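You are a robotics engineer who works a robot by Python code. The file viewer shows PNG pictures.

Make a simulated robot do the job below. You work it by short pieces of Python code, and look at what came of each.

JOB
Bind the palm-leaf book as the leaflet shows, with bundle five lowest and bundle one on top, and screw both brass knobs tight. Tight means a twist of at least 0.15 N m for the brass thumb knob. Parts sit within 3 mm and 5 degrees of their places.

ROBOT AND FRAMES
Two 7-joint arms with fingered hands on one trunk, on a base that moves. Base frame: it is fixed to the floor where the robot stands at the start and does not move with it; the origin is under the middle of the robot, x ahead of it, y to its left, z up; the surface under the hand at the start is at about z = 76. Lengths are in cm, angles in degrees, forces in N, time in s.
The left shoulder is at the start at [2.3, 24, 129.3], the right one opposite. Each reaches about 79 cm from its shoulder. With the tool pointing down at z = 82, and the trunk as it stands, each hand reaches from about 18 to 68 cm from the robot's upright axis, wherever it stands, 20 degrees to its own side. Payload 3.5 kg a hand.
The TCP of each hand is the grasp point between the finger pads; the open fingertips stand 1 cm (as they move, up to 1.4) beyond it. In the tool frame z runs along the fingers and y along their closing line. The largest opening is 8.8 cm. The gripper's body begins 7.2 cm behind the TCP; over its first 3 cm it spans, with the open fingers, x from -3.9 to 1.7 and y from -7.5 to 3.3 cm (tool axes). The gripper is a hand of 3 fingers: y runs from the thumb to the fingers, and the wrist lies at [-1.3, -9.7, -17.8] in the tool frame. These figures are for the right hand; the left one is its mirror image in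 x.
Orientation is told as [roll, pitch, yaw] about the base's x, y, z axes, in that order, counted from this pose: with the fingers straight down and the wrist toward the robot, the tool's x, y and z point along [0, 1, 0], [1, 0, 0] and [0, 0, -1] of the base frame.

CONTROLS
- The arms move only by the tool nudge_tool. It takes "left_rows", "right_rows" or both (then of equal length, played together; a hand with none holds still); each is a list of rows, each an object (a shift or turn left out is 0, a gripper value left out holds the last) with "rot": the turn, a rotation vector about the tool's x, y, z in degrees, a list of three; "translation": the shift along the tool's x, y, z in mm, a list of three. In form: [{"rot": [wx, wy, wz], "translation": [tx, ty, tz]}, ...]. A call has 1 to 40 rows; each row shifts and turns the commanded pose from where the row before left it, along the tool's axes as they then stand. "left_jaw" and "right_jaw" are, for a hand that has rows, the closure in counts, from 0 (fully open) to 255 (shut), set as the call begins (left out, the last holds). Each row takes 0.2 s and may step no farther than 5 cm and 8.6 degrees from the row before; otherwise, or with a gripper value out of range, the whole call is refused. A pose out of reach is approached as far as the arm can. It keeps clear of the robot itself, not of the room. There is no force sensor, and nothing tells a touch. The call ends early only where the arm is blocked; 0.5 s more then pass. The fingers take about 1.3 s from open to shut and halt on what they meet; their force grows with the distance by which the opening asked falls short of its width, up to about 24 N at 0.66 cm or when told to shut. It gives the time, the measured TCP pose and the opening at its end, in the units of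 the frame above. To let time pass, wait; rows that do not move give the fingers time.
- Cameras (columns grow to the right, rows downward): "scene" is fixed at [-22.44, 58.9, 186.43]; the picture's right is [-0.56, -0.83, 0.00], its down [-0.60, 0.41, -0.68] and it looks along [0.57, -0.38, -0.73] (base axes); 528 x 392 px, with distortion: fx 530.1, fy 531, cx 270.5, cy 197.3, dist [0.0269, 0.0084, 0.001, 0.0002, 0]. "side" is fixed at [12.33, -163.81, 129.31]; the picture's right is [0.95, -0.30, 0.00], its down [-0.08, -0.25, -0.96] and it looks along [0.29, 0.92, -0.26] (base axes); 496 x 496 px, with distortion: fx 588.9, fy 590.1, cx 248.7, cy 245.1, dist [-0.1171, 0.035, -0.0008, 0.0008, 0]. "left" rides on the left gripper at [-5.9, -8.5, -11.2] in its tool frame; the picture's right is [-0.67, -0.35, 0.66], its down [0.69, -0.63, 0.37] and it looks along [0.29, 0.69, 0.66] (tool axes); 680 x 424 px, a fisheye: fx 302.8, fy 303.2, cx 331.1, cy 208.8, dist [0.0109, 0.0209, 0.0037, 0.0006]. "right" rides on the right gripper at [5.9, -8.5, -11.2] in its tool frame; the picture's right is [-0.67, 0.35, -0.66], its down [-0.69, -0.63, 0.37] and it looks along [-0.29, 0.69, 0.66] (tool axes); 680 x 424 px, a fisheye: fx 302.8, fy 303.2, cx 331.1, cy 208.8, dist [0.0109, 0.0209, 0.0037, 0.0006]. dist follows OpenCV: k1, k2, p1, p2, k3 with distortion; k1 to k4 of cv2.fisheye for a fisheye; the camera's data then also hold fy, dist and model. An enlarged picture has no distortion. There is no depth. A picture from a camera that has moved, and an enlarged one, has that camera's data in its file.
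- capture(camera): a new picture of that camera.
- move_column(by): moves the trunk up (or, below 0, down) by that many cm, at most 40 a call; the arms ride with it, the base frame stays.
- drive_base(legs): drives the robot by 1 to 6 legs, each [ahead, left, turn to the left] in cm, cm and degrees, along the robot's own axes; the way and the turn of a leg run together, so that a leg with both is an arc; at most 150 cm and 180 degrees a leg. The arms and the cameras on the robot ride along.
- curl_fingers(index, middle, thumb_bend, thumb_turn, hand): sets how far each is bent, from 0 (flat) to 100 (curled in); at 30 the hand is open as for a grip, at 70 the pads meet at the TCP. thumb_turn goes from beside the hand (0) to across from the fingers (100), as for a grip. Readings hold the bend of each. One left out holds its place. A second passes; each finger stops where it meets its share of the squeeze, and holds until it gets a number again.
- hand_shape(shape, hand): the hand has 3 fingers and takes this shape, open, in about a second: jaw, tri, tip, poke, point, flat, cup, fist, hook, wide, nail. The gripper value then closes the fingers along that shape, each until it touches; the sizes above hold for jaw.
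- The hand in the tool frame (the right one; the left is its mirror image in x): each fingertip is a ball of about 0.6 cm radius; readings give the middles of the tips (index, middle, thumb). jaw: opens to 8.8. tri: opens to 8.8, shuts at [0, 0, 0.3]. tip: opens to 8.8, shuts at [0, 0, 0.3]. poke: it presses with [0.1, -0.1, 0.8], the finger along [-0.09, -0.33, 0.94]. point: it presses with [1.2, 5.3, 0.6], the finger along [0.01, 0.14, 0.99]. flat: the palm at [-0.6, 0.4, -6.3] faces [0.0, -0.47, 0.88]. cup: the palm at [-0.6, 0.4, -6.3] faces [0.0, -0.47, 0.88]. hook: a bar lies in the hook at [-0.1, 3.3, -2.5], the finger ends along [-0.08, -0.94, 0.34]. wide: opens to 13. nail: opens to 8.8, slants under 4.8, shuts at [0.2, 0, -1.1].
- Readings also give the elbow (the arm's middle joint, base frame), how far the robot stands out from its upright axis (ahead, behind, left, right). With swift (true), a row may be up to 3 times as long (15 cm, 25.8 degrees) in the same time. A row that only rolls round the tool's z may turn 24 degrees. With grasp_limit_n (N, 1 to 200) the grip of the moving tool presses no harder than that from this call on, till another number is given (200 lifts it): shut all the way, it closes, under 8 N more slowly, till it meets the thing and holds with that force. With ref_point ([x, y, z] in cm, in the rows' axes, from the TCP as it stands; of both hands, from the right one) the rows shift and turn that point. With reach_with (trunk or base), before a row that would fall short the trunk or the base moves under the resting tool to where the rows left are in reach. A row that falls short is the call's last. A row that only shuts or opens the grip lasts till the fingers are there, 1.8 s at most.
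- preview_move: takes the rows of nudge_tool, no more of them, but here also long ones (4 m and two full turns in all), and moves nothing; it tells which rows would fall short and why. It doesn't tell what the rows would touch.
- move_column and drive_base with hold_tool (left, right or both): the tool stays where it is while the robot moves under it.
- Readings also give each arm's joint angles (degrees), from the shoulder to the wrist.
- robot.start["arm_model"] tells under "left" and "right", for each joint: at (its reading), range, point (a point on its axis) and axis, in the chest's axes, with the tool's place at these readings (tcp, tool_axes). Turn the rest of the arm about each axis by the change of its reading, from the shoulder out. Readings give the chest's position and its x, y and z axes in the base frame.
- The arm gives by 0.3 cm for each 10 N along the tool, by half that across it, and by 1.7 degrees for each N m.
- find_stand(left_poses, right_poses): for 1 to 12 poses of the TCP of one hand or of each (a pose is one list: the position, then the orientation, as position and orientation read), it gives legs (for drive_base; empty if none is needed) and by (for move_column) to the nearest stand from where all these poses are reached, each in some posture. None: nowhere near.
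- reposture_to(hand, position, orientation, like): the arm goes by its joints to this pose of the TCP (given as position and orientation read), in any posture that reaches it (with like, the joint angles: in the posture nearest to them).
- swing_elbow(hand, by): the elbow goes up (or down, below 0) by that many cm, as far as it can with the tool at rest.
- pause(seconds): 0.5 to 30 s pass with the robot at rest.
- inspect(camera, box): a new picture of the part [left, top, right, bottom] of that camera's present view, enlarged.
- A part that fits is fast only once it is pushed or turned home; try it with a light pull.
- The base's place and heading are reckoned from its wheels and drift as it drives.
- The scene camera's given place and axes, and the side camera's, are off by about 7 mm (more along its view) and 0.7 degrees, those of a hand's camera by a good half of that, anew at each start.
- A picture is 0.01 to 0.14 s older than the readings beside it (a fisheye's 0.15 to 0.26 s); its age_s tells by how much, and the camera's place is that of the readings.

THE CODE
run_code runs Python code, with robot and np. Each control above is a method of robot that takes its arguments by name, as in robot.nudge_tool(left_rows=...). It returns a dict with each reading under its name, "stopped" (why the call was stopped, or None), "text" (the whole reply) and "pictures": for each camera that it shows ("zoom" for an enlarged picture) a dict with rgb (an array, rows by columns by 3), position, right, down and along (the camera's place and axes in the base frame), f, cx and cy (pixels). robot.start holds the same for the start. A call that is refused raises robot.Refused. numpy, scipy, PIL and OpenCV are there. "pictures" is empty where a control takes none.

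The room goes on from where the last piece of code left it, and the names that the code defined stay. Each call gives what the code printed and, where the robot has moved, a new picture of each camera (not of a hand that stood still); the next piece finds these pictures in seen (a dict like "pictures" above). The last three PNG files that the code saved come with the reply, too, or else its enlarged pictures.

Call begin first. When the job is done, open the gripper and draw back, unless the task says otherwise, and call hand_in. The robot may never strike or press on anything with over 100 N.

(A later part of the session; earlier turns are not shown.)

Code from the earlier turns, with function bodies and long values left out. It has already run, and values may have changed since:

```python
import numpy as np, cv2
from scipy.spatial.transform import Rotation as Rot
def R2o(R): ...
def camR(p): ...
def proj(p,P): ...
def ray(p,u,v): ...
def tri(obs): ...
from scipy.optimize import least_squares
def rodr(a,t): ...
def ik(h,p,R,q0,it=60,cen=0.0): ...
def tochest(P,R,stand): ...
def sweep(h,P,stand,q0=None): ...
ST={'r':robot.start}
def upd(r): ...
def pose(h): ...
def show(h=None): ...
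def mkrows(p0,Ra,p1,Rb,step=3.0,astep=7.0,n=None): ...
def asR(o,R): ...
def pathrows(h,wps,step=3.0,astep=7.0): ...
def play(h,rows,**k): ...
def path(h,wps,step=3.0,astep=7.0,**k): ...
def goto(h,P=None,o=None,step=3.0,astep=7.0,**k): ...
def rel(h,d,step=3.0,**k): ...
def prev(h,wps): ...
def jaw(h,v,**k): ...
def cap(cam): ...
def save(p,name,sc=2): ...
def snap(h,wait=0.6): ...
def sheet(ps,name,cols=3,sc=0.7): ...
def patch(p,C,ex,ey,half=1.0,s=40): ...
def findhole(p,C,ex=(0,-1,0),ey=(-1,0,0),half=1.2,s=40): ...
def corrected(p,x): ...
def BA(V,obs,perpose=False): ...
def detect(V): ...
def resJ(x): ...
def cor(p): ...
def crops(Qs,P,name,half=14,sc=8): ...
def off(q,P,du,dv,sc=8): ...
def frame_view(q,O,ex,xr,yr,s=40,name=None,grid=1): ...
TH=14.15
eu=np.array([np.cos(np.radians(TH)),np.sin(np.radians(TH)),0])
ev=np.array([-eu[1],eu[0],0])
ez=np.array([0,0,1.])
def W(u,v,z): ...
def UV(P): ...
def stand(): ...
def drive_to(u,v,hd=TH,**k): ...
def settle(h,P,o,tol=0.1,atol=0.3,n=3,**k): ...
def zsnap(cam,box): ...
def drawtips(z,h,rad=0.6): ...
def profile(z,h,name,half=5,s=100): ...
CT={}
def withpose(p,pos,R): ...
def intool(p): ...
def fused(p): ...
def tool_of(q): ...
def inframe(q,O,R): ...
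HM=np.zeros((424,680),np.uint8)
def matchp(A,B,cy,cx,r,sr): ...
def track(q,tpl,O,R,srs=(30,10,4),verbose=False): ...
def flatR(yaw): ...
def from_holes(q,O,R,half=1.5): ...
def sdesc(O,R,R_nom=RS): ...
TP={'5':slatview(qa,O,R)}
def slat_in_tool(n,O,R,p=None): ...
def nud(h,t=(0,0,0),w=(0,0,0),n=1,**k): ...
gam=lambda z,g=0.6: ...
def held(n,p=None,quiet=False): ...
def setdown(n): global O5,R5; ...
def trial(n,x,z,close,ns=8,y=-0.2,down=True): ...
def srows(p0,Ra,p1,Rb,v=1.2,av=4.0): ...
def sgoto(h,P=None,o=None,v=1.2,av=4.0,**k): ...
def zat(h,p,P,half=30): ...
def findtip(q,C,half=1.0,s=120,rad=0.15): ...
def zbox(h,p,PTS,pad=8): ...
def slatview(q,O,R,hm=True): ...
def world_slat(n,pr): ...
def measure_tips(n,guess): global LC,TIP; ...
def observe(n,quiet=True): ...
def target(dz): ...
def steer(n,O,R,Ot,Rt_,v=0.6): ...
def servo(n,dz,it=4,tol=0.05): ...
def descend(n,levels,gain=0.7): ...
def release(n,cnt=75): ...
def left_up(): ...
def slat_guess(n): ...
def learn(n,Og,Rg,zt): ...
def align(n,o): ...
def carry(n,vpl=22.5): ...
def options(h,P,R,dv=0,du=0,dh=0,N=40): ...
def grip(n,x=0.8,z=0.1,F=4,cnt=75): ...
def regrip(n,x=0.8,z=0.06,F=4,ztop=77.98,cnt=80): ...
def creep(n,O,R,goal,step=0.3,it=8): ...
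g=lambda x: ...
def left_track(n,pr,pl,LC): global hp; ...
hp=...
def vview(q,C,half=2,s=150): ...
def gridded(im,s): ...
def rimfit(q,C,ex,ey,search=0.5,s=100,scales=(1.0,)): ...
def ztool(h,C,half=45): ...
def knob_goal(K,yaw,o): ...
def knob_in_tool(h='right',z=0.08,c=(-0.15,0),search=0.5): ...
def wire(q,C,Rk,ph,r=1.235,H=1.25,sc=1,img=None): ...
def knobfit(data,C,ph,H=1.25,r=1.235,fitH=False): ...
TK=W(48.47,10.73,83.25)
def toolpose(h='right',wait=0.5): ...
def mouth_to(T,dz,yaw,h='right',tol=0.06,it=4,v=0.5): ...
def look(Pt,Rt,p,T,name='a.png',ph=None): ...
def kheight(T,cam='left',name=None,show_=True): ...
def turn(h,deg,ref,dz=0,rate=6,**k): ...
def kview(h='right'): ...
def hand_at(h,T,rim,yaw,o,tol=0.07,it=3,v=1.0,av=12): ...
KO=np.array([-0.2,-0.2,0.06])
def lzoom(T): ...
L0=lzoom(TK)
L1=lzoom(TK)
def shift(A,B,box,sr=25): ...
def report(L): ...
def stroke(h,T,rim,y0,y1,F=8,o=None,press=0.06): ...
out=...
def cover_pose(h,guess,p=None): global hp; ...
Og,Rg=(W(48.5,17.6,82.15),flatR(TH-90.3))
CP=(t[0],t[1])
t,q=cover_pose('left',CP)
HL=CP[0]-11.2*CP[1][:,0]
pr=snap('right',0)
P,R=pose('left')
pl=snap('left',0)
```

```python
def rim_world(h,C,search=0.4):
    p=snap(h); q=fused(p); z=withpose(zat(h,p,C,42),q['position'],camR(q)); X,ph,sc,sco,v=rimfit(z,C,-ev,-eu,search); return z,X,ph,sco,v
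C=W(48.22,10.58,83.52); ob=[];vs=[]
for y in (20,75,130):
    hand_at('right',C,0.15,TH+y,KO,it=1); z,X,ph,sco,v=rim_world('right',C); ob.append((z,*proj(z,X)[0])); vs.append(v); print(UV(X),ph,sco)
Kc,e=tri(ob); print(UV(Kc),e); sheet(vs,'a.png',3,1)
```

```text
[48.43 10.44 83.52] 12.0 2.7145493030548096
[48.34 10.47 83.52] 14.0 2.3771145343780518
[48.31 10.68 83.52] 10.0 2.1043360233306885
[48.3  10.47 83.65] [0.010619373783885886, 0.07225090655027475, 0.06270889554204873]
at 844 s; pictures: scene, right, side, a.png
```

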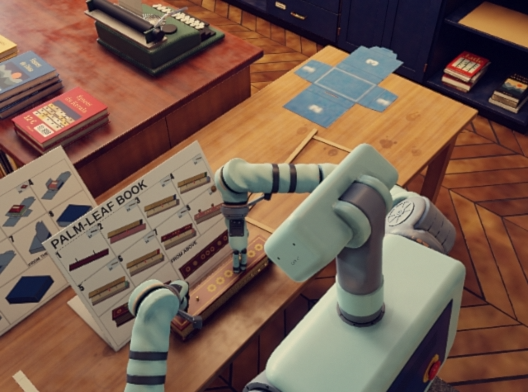

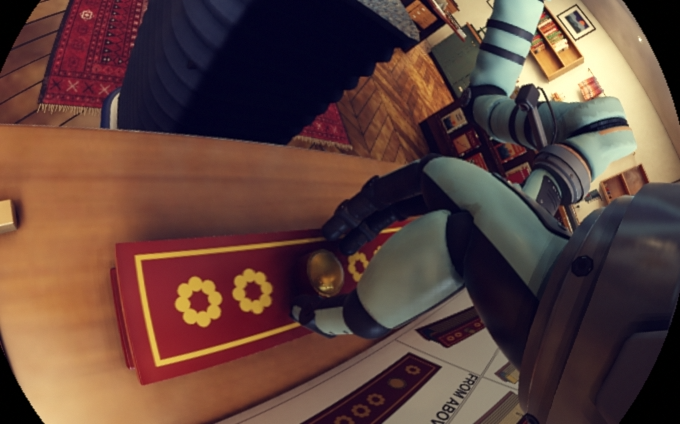

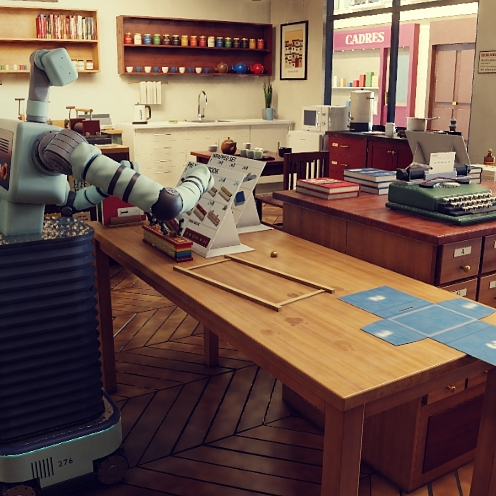

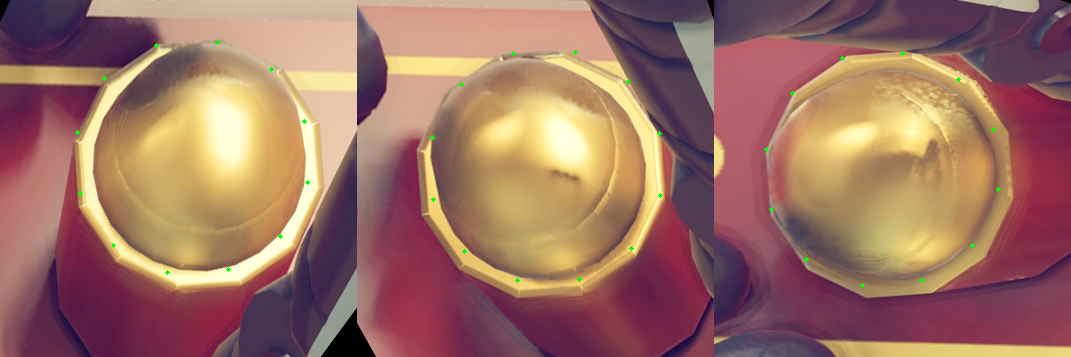

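```python
KR=1.235; TK=W(48.3,10.48,83.25)
hand_at('right',TK,0.4,TH+20,KO,it=1)
pl=snap('left'); ql=fused(pl); LC=(ql['position'],camR(ql)); uv=proj(ql,TK)[0]; LBOX=[uv[0]-26,uv[1]-26,uv[0]+26,uv[1]+26]
L0=lzoom(TK); KH=[0.3]; kheight(TK); out=[L0]
def report(L): 
    k=shift(L0,L,(260,200,400,360)); print('knob px',k)
for i in range(3):
    a,b=stroke('right',TK,0.28,TH+130,TH-10); hand_at('right',TK,0.4,TH+20,KO,it=1); upd(robot.pause(seconds=0.5)); L=lzoom(TK); kheight(TK); report(L); out+=[L]
sheet(out,'a.png',2,0.9)
```

```text
rim height 0.24 side -0.19 phase 10 score 2.4
end of stroke [0.   0.04 0.23] [-0.02  0.06  3.74] gap 1.57 [65.0, 65.0, 60.0, 100.0]
rim height 0.23 side -0.09 phase 20 score 2.3
knob px [-7.94 10.07  0.99]
end of stroke [-0.02  0.11  0.17] [-0.2  -0.43  4.44] gap 1.39 [65.0, 63.0, 60.0, 100.0]
rim height 0.21 side -0.11 phase 4 score 2.4
knob px [-5.88 10.76  0.99]
end of stroke [-0.08  0.13  0.28] [ 0.16 -0.03  4.18] gap 1.59 [66.0, 65.0, 59.0, 100.0]
rim height 0.19 side -0.12 phase 18 score 2.4
knob px [-3.88 11.36  0.99]
at 904 s; pictures: scene, right, side, a.png
```

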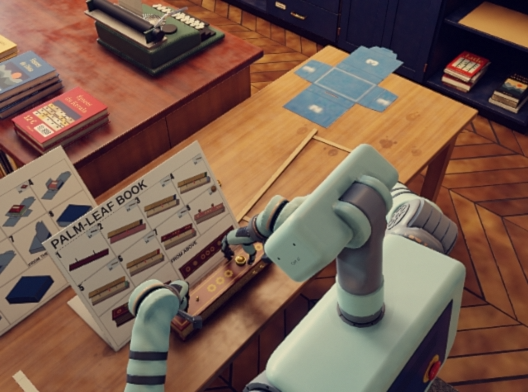

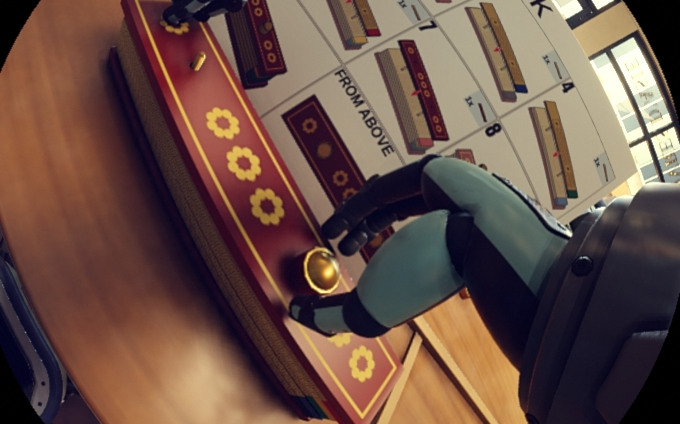

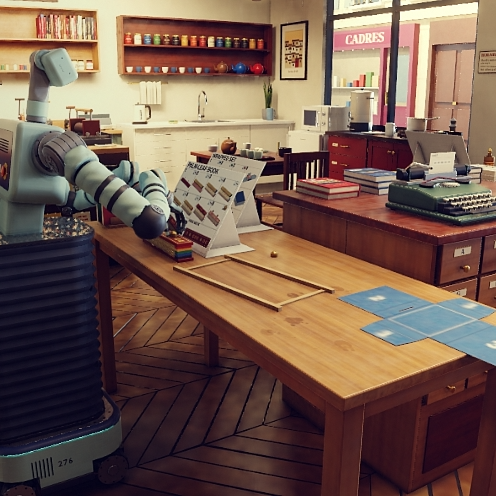

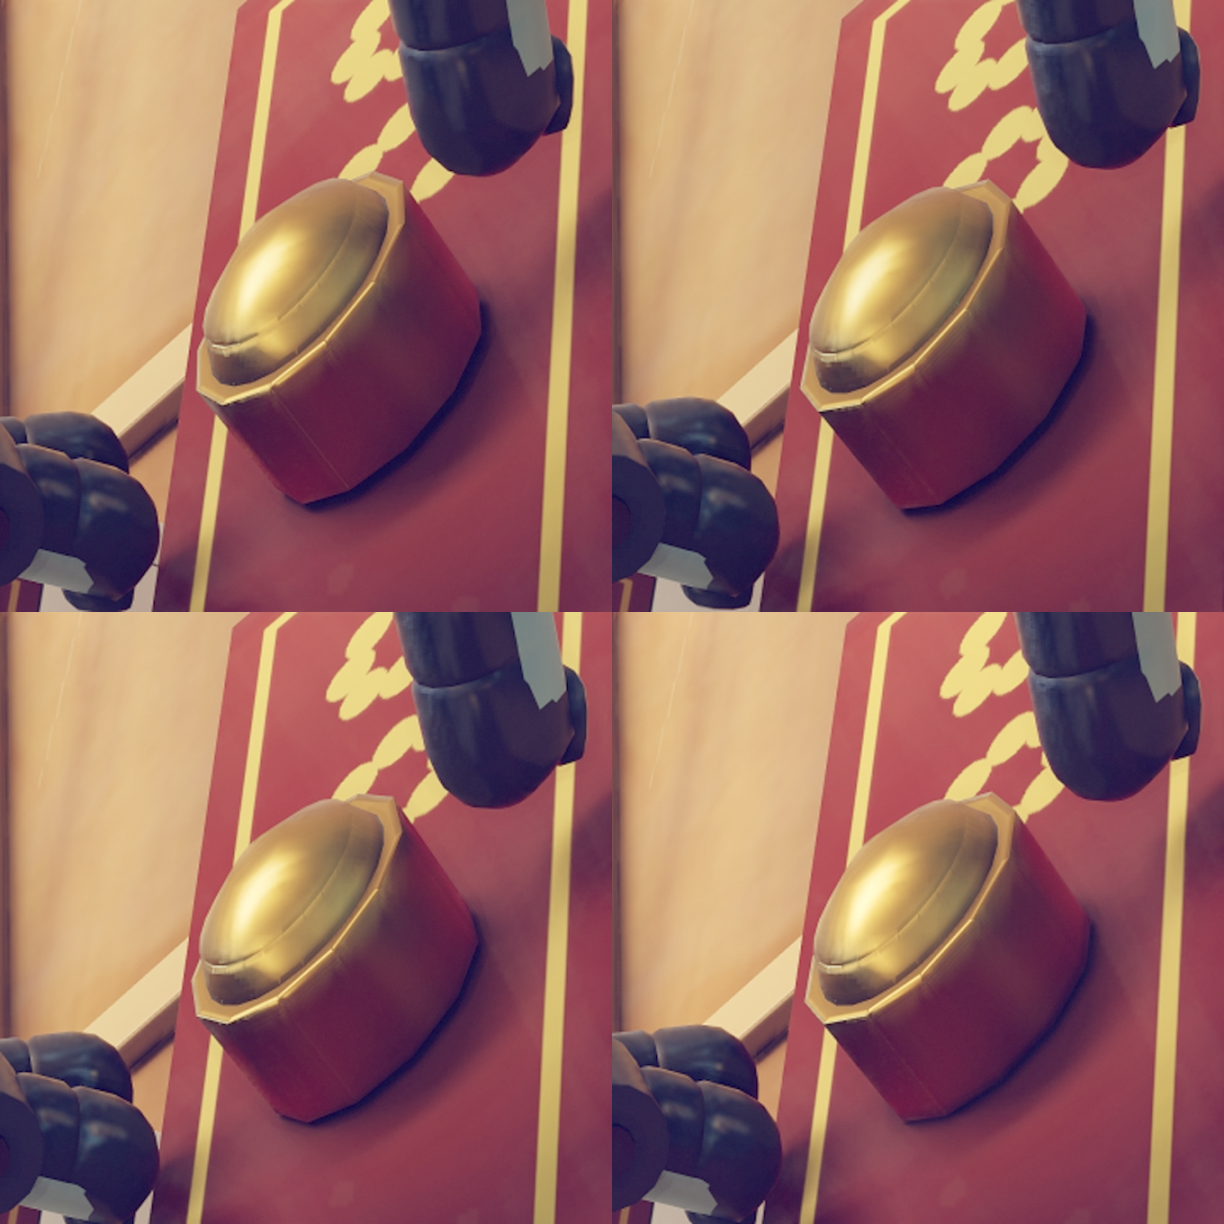

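```python
def kstate(T,cam='left'):
    pl=snap(cam,0.5); C=T+[0,0,KH[0]]; zl=withpose(zat(cam,pl,T+[0,0,0.2],26),*LC)
    X,ph,_,sc,v=rimfit(zl,C,-ev,-eu,0.45); return ph,gam(zl)
ph0,_=kstate(TK); out=[]
for i in range(5):
    a,b=stroke('right',TK,0.28,TH+130,TH-10); hand_at('right',TK,0.4,TH+20,KO,it=1); ph,L=kstate(TK); L=lzoom(TK); report(L); d=(ph-ph0)%30; ph0=ph; print('phase',ph,'change',d); out+=[b,L]
    if not 8<=d<=20: break
sheet(out[-4:],'a.png',2,0.9)
```

```text
end of stroke [ 0.12 -0.07  0.25] [-0.1  -0.17  4.49] gap 1.57 [65.0, 65.0, 59.0, 100.0]
knob px [-2.85 16.14  0.97]
phase 2.0 change 14.0
end of stroke [-0.17  0.13  0.19] [ 0.17 -0.21  4.4 ] gap 1.66 [66.0, 64.0, 60.0, 100.0]
knob px [-25.   -25.     0.72]
phase 18.0 change 16.0
end of stroke [0.08 0.1  0.69] [ 0.15 -0.13  4.27] gap 1.21 [70.0, 66.0, 62.0, 100.0]
knob px [-21.04 -18.16   0.98]
phase 24.0 change 6.0
at 962 s; pictures: scene, side, a.png
```

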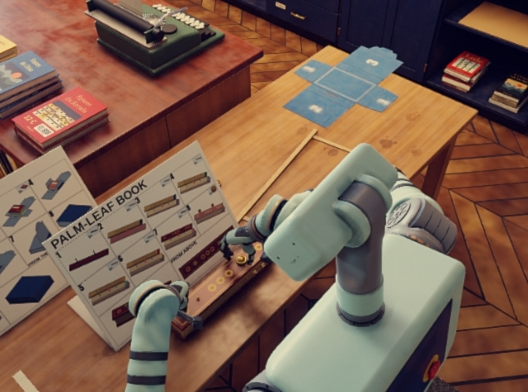

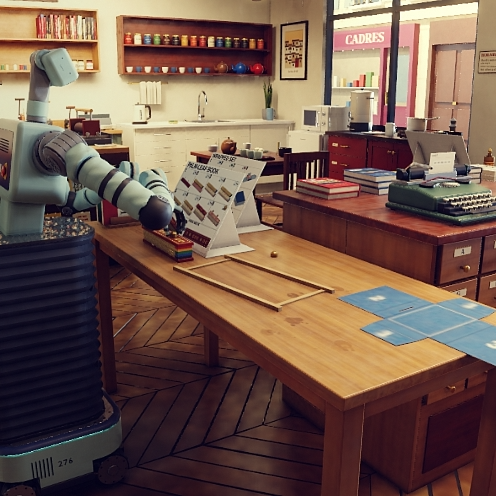

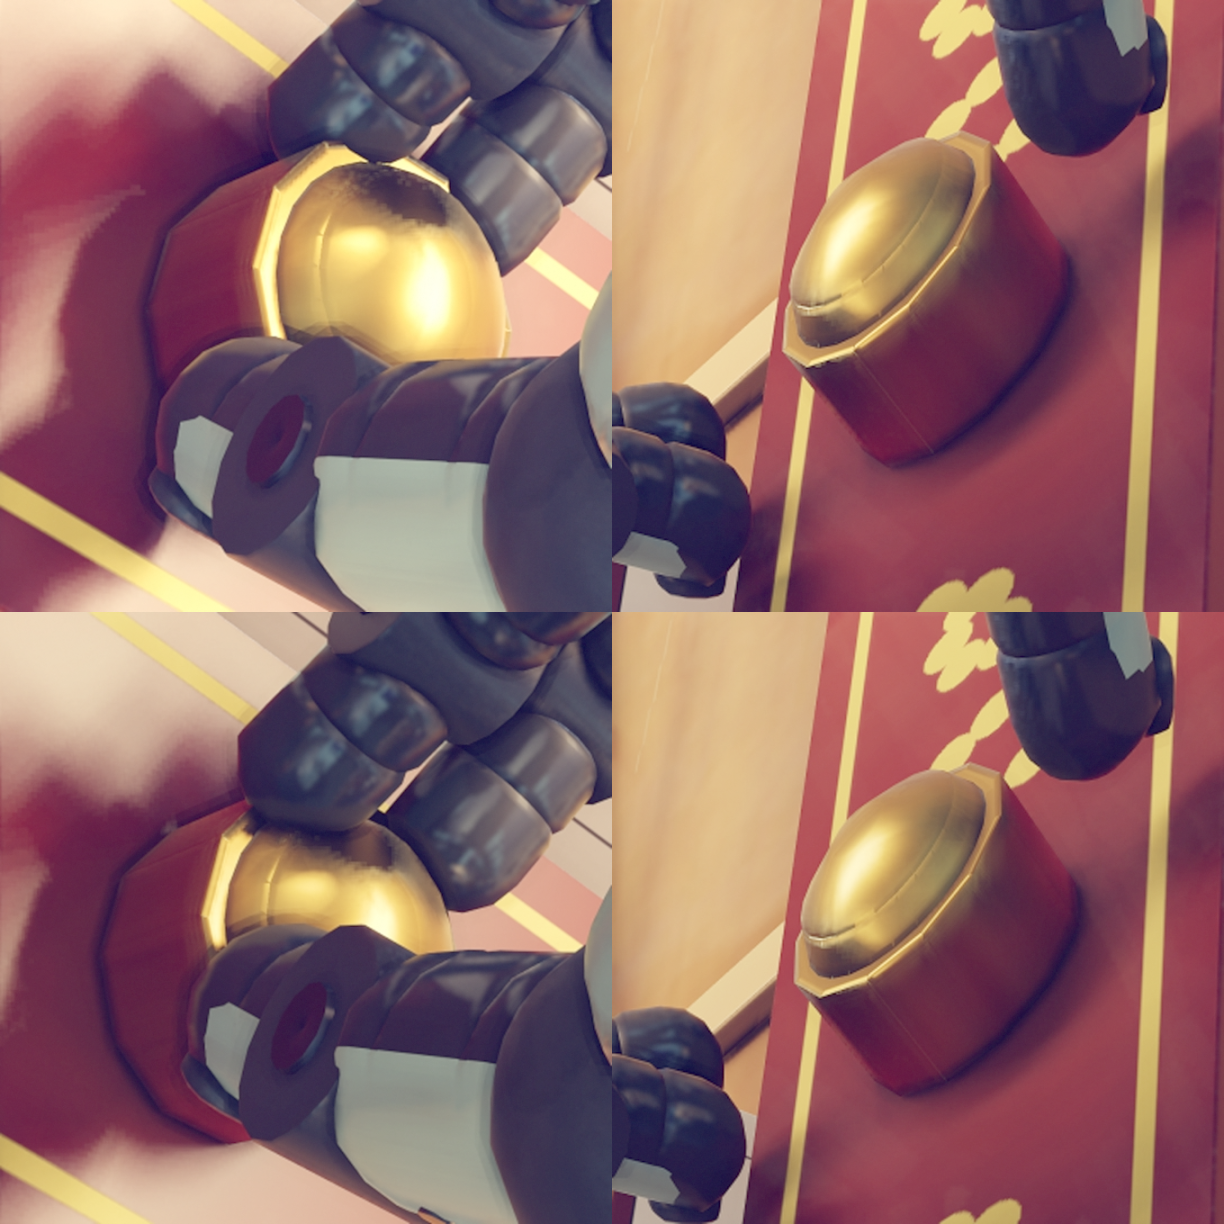

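```python
def find_axis(h,C,yaws):
    ob=[];vs=[]
    for y in yaws:
        hand_at(h,C,0.2,TH+y,KOH[h],it=1); z,X,ph,sco,v=rim_world(h,C,0.6); ob.append(X); vs.append(v); print(UV(X),ph,'%.1f'%sco)
    sheet(vs,'c.png',3,1); return np.mean(ob,0)
KOH={'right':KO,'left':KO*[-1,1,1]}
KC=find_axis('right',W(48.35,10.25,83.44),(20,75,130)); print(UV(KC))
def kphase(KC,cam='left'):
    pl=snap(cam,0.5); zl=withpose(zat(cam,pl,KC-[0,0,0.3],26),*LC); X,ph,_,sc,v=rimfit(zl,KC,-ev,-eu,0.45); return ph,gam(zl),sc
def twist(h,KC,y0,deg,F,cam,zo=-0.18,rate=2.5):
    o=np.array([KOH[h][0],KOH[h][1],zo]); hand_at(h,KC,0,y0,o); p0,a,s0=kphase(KC,cam)
    jaw(h,255,grasp_limit_n=F); upd(robot.pause(seconds=0.6)); b=kview(h); g0=(ST['r'][h+'_finger_gap'],ST['r'][h+'_bend'])
    turn(h,deg,o,rate=rate); Pt,Rt,p=toolpose(h,0.6); c=kview(h); g1=(ST['r'][h+'_finger_gap'],ST['r'][h+'_bend']); p1,d,s1=kphase(KC,cam)
    jaw(h,148); p2,e,s2=kphase(KC,cam)
    print('F',F,'turned hand',deg,'| phase',p0,p1,p2,'gain',(p2-p0+4)%30-4,'| off',UV(Pt+Rt@o)-UV(KC),'yaw %.2f'%(R2o(Rt)[2]-y0),g0,g1); return [b,c,a,e]
o1=twist('right',KC,TH+40,22,12,'left'); sheet(o1,'a.png',2,0.9)
```

```text
[48.2  10.34 83.44] 12.0 2.8
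[48.26 10.29 83.44] 10.0 2.6
[48.33 10.34 83.44] 10.0 2.7
[48.26 10.32 83.44]
F 12 turned hand 22 | phase 10.0 20.0 22.0 gain 12.0 | off [-0.06 -0.02  0.02] yaw -21.87 (1.76, [64.0, 65.0, 61.0, 100.0]) (1.71, [64.0, 65.0, 62.0, 100.0])
at 983 s; pictures: scene, right, side, c.png, a.png
```

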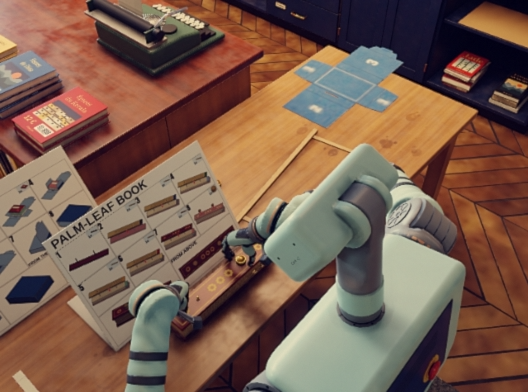

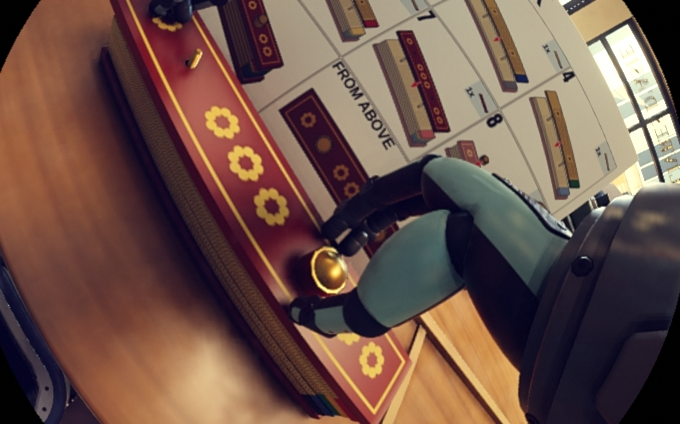

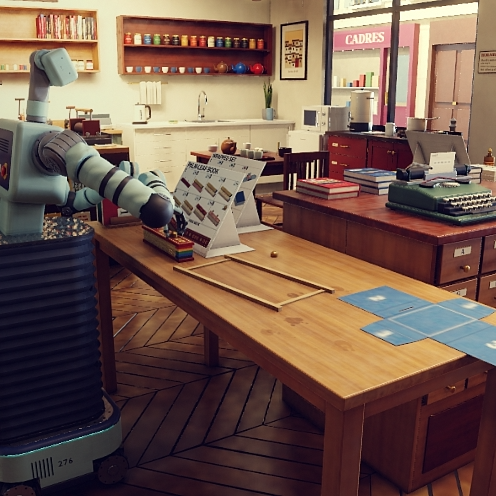

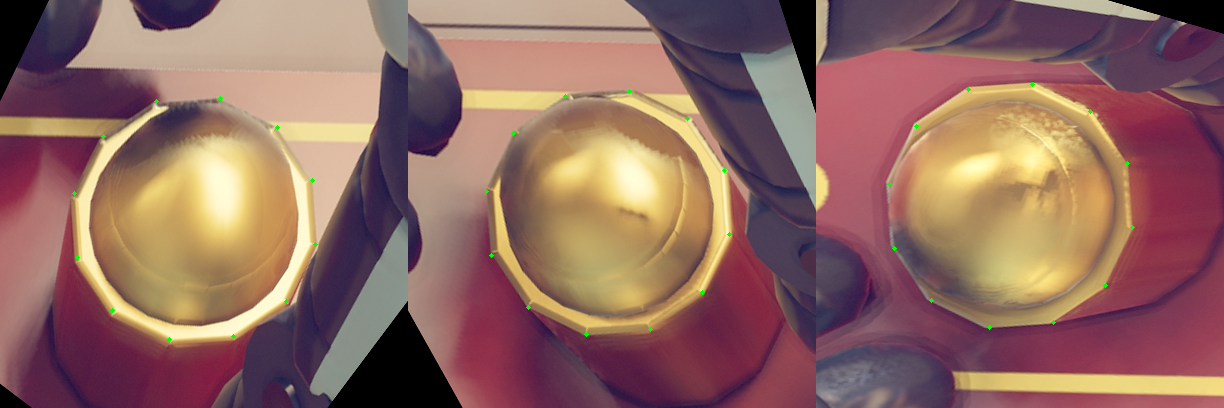

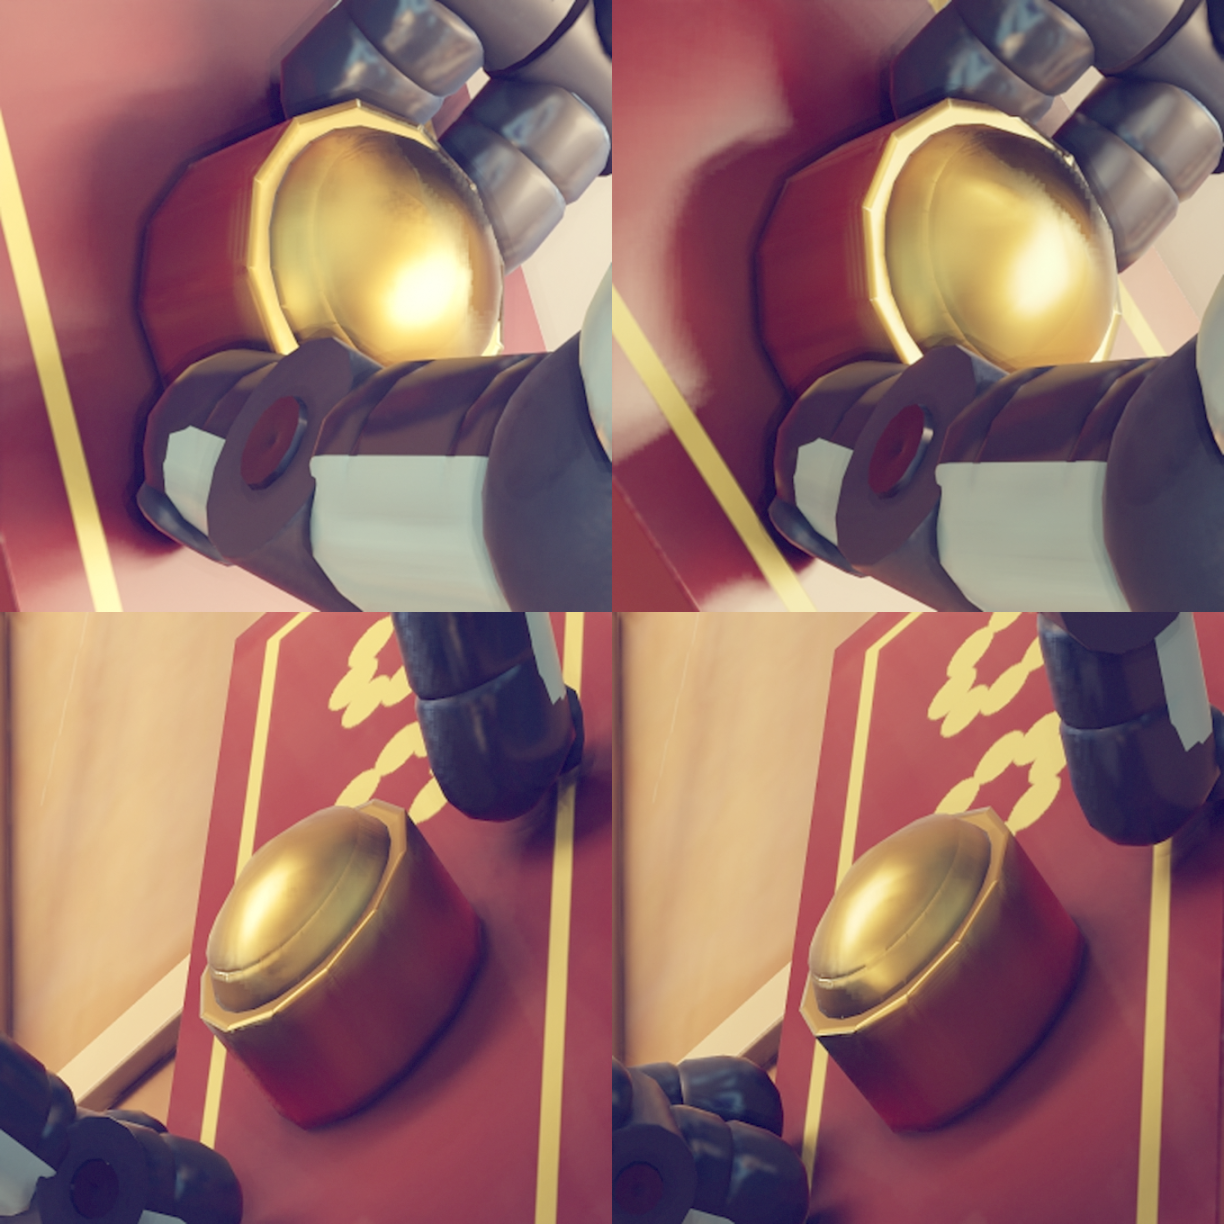

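```python
for i in range(4):
    o1=twist('right',KC,TH+45,26,12,'left')
sheet(o1,'a.png',2,0.9)
```

```text
F 12 turned hand 26 | phase 22.0 10.0 10.0 gain 18.0 | off [-0.12  0.15 -0.03] yaw -25.74 (1.5, [66.0, 63.0, 61.0, 100.0]) (1.62, [66.0, 63.0, 61.0, 100.0])
F 12 turned hand 26 | phase 10.0 20.0 20.0 gain 10.0 | off [ 0.09  0.07 -0.05] yaw -25.59 (1.51, [64.0, 65.0, 60.0, 100.0]) (1.43, [67.0, 65.0, 59.0, 100.0])
F 12 turned hand 26 | phase 20.0 20.0 22.0 gain 2.0 | off [-0.18  0.05  0.01] yaw -25.80 (1.65, [64.0, 62.0, 62.0, 100.0]) (1.6, [65.0, 62.0, 63.0, 100.0])
F 12 turned hand 26 | phase 20.0 4.0 6.0 gain 16.0 | off [ 0.14 -0.11  0.04] yaw -25.65 (1.45, [64.0, 65.0, 61.0, 100.0]) (1.43, [65.0, 66.0, 60.0, 100.0])
at 1029 s; pictures: scene, side, a.png
```

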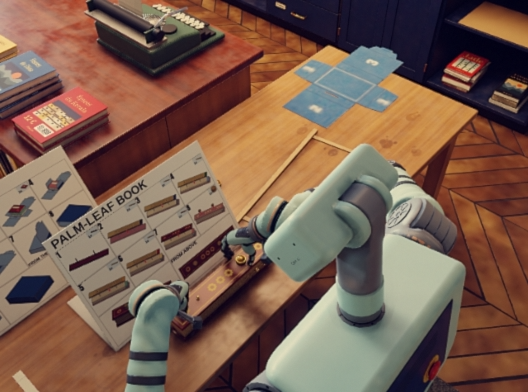

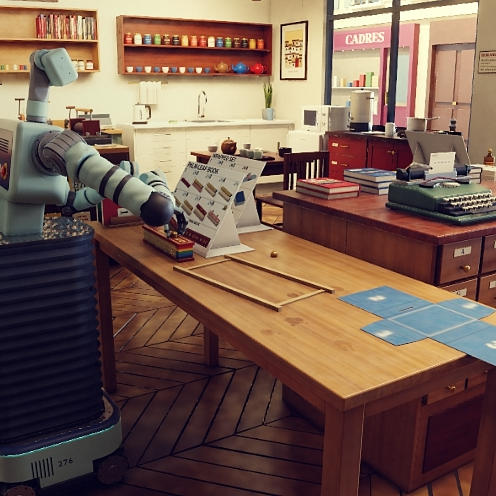

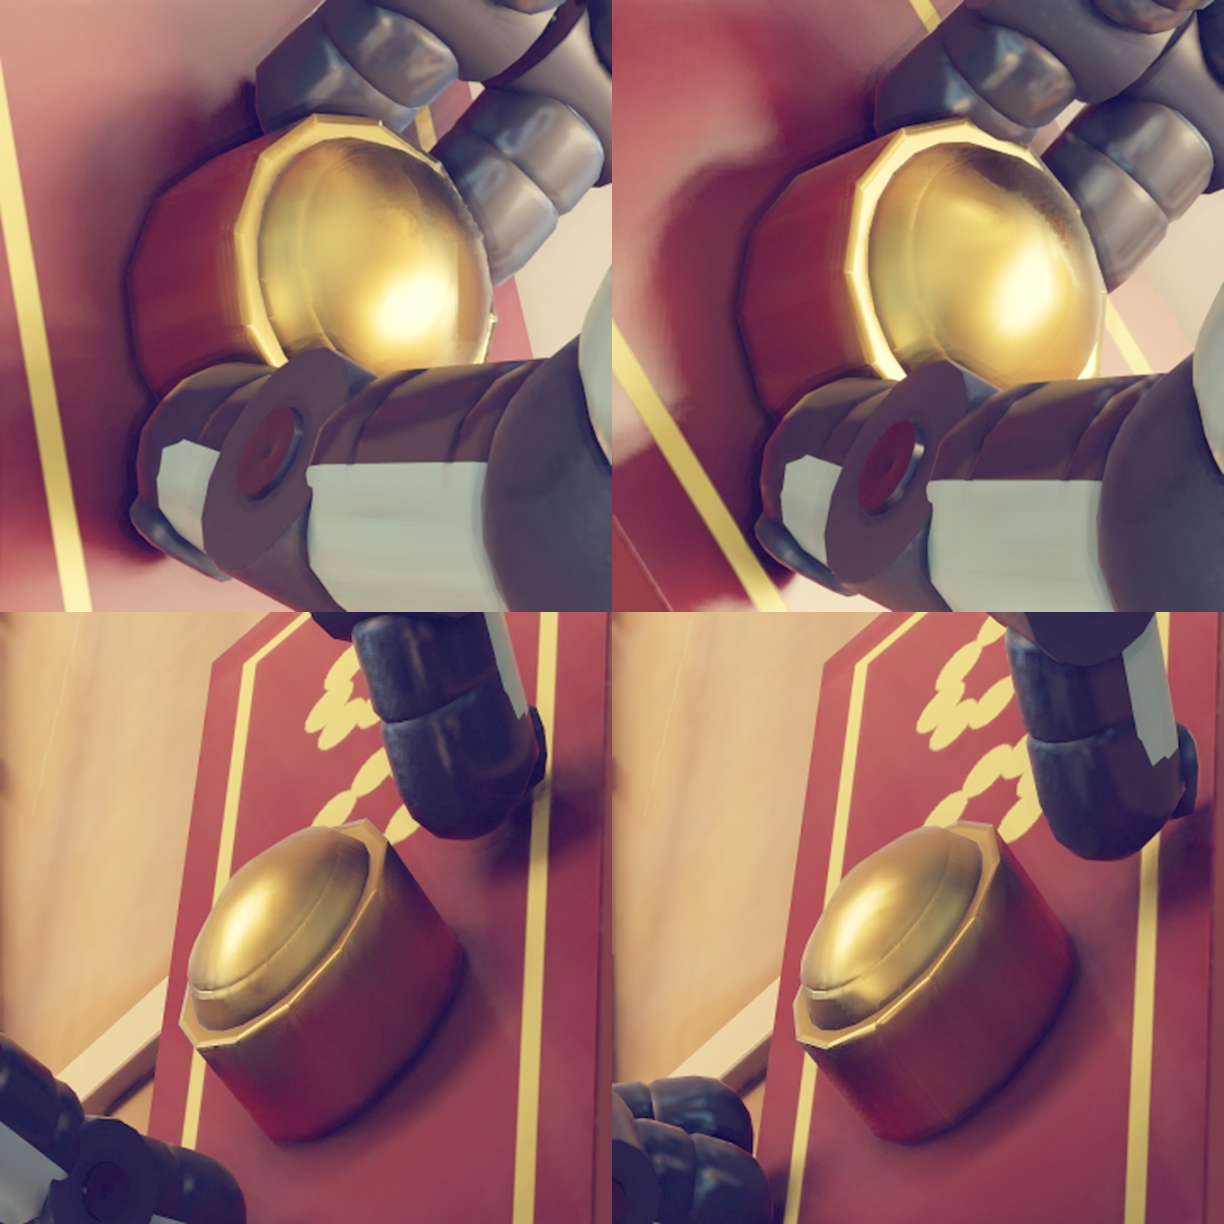

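```python
def relrot(p1,p2,h):
    """small camera motion between two fisheye pictures of the table and cover; returns tool-frame rotation (deg), shift (cm)"""
    M=(1-cv2.dilate(HM if h=='right' else np.ascontiguousarray(HM[:,::-1]),np.ones((25,25)))).astype(np.uint8); 
    yy,xx=np.mgrid[:424,:680]; M[np.hypot(xx-331,yy-209)>320]=0
    g1,g2=[cv2.cvtColor(p['rgb'],cv2.COLOR_RGB2GRAY) for p in (p1,p2)]
    a=cv2.goodFeaturesToTrack(g1,400,0.02,6,mask=M); b,st,_=cv2.calcOpticalFlowPyrLK(g1,g2,a,None,winSize=(15,15),maxLevel=2)
    a=a[st[:,0]==1,0];b=b[st[:,0]==1,0]; q=fused(p1); Pt,Rt=tool_of(q); X=[]
    for u,v in a:
        d=ray(q,u,v); o=q['position']; t=300
        if d[2]<0:
            Pc=o+d*(82.15-o[2])/d[2]; c=UV(Pc); Pt_=o+d*(76-o[2])/d[2]; c2=UV(Pt_)
            if abs(c[0]-48.3)<3 and 0<c[1]<32.5: t=(82.15-o[2])/d[2]
            elif 35<c2[0]<55.5: t=(76-o[2])/d[2]
            elif c2[0]<=35: t=-o[2]/d[2]
        if t==300:
            nl=eu*np.cos(np.radians(25))-ez*np.sin(np.radians(25)); tl=(W(55.5,0,76)-o)@nl/(d@nl)
            if tl>0 and 1<UV(o+d*tl)[1]<45 and 76<(o+d*tl)[2]<102: t=tl
            elif d[2]<-0.15: t=(76-o[2])/d[2]
        X.append(o+d*t)
    X=np.array(X); A,Rm=CT[h]
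    def f(x):
        R=Rt@Rot.from_rotvec(np.radians(x[:3])).as_matrix(); return (proj(withpose(q,Pt+Rt@x[3:]+R@A,R@Rm),X)-b).ravel()
    s=least_squares(f,np.zeros(6),loss='cauchy',f_scale=0.5); s=least_squares(f,s.x,loss='cauchy',f_scale=0.15); return s.x,np.median(np.abs(s.fun)),len(X)
def twist(h,KC,y0,deg,F,cam,zo=-0.18,rate=2.5):
    o=np.array([KOH[h][0],KOH[h][1],zo]); hand_at(h,KC,0,y0,o); p0,a,s0=kphase(KC,cam); pa=snap(h,0)
    jaw(h,255,grasp_limit_n=F); pb=snap(h); b=kview(h)
    turn(h,deg,o,rate=rate); Pt,Rt,p=toolpose(h,0.8); c=kview(h); g1=(ST['r'][h+'_finger_gap'],ST['r'][h+'_bend'])
    upd(robot.hand_shape(shape='jaw',hand=h)); p2,e,s2=kphase(KC,cam); pc=snap(h,0); x,err,n=relrot(p,pc,h); x0,_,_=relrot(pa,pb,h); jaw(h,148)
    print('F',F,'hand',deg,'| phase',p0,p2,'gain',(p2-p0+4)%30-4,'| off',UV(Pt+Rt@o)-UV(KC),g1,'\n   closing',np.round(x0,3).tolist(),'spring-back',np.round(x,3).tolist(),'%.2f'%err,n); return [b,c,a,e]
KC=find_axis('right',KC,(20,75))
for i in range(2): o1=twist('right',KC,TH+45,26,18,'left')
sheet(o1,'a.png',2,0.9)
```

```text
[48.25 10.24 83.44] 6.0 2.7
[48.46 10.29 83.44] 6.0 2.6
F 18 hand 26 | phase 6.0 14.0 gain 8.0 | off [0.18 0.02 0.02] (0.0, [69.0, 71.0, 70.0, 100.0]) 
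   closing [0.001, 0.065, -0.042, 0.065, -0.039, 0.034] spring-back [0.084, -0.073, 0.033, -0.053, -0.052, 0.038] 0.17 233
F 18 hand 26 | phase 14.0 14.0 gain 0.0 | off [-0.03  0.01  0.1 ] (0.01, [71.0, 70.0, 70.0, 100.0]) 
   closing [0.003, 0.002, 0.006, 0.004, -0.001, -0.002] spring-back [0.008, 0.001, -0.006, -0.004, -0.003, 0.0] 0.06 285
at 1069 s; pictures: scene, left, side, c.png, a.png
```

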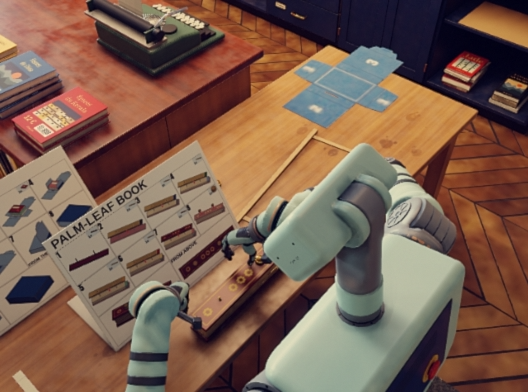

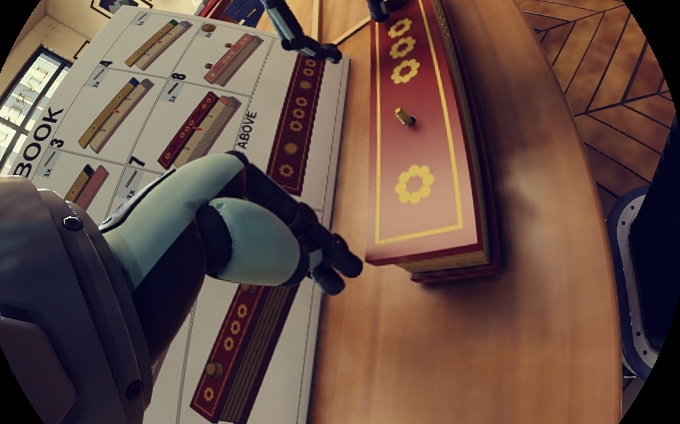

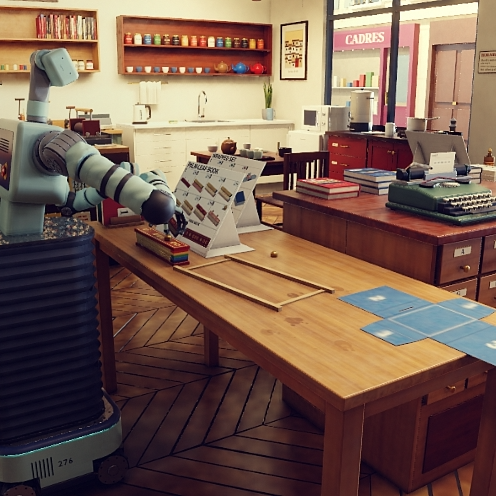

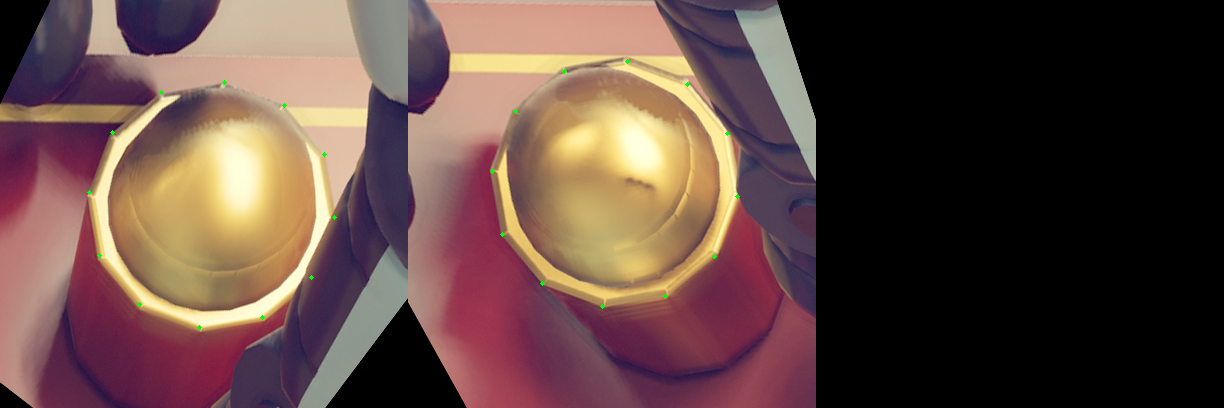

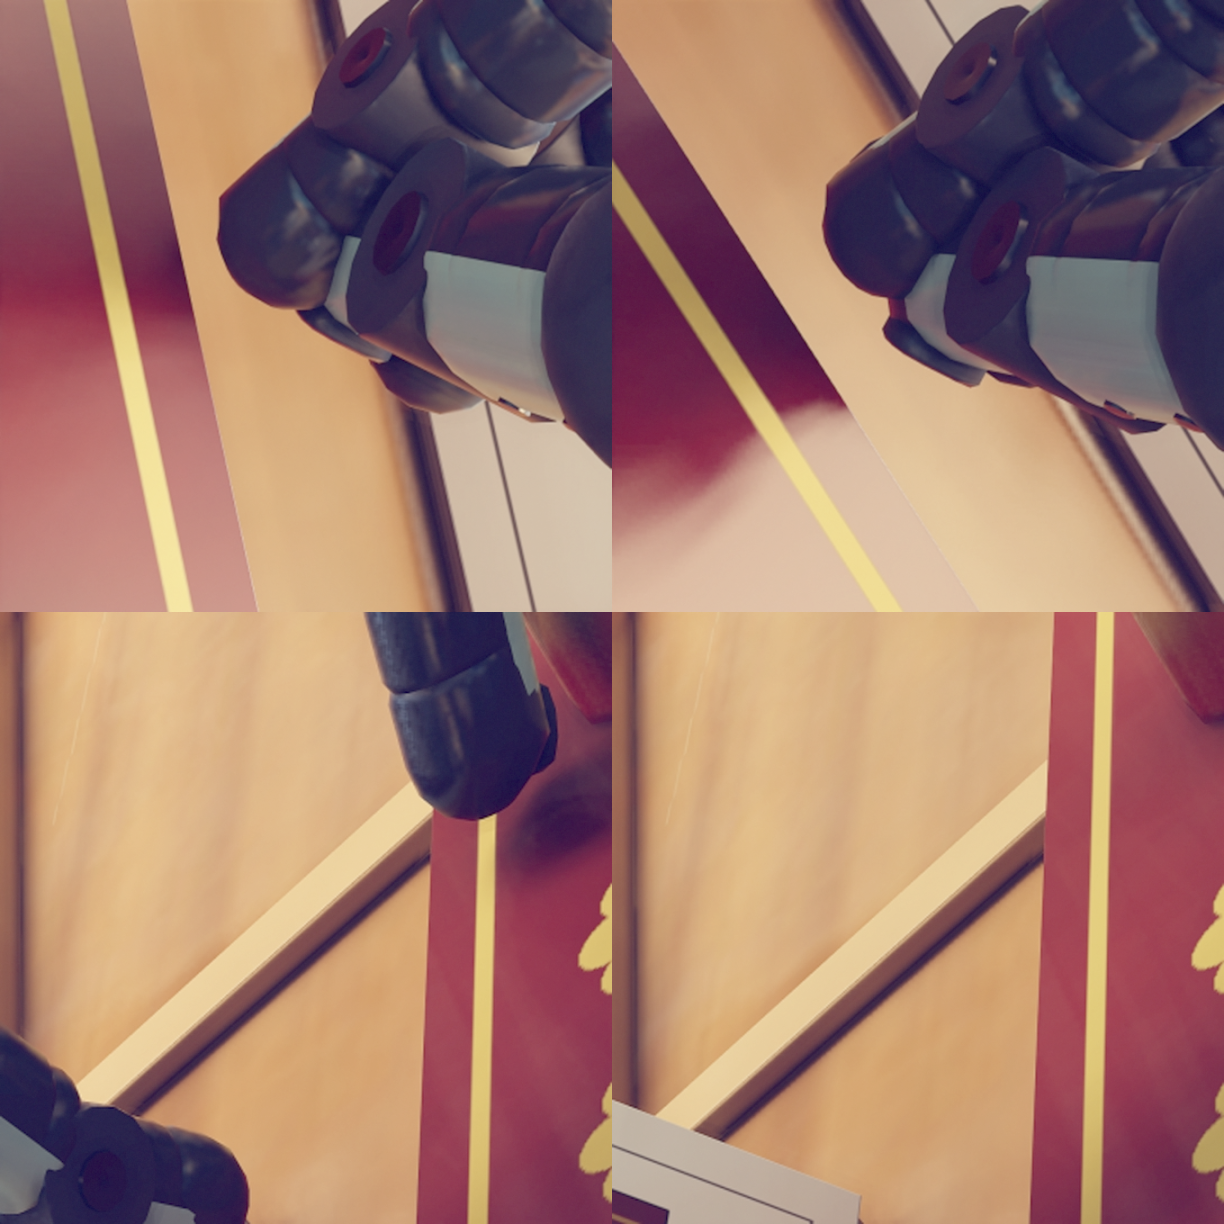

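```python
nud('right',(0,0,-6),n=4); nud('left',(0,0,-6),n=4); show()
pr=snap('right'); pl=snap('left',0)
ims=[frame_view(fused(p),W(48.4,17.5,82.15),-ev,(-20,28),(-14,8),25,grid=2) for p in (pr,pl)]
sheet(ims,'a.png',1,1); save(gam(zsnap('side',[125,205,215,285]),0.8),'b.png',1.8)
```

```text
left [40.24, 39.93, 88.34] [0.2, 0.1, -40.7] gap 0.01 q [42.8, 25.9, -28.1, 119.4, 80.5, -109.4, 40.1] elb [15.29, 63.13, 90.83]
right [44.31, 22.11, 89.31] [0.1, -0.1, 33.4] gap 3.78 q [52.7, 59.9, -47.3, 134.5, 71.5, -96.8, 88.8] elb [35.09, -12.91, 103.06]
at 1077 s; pictures: scene, right, left, side, a.png, b.png
```

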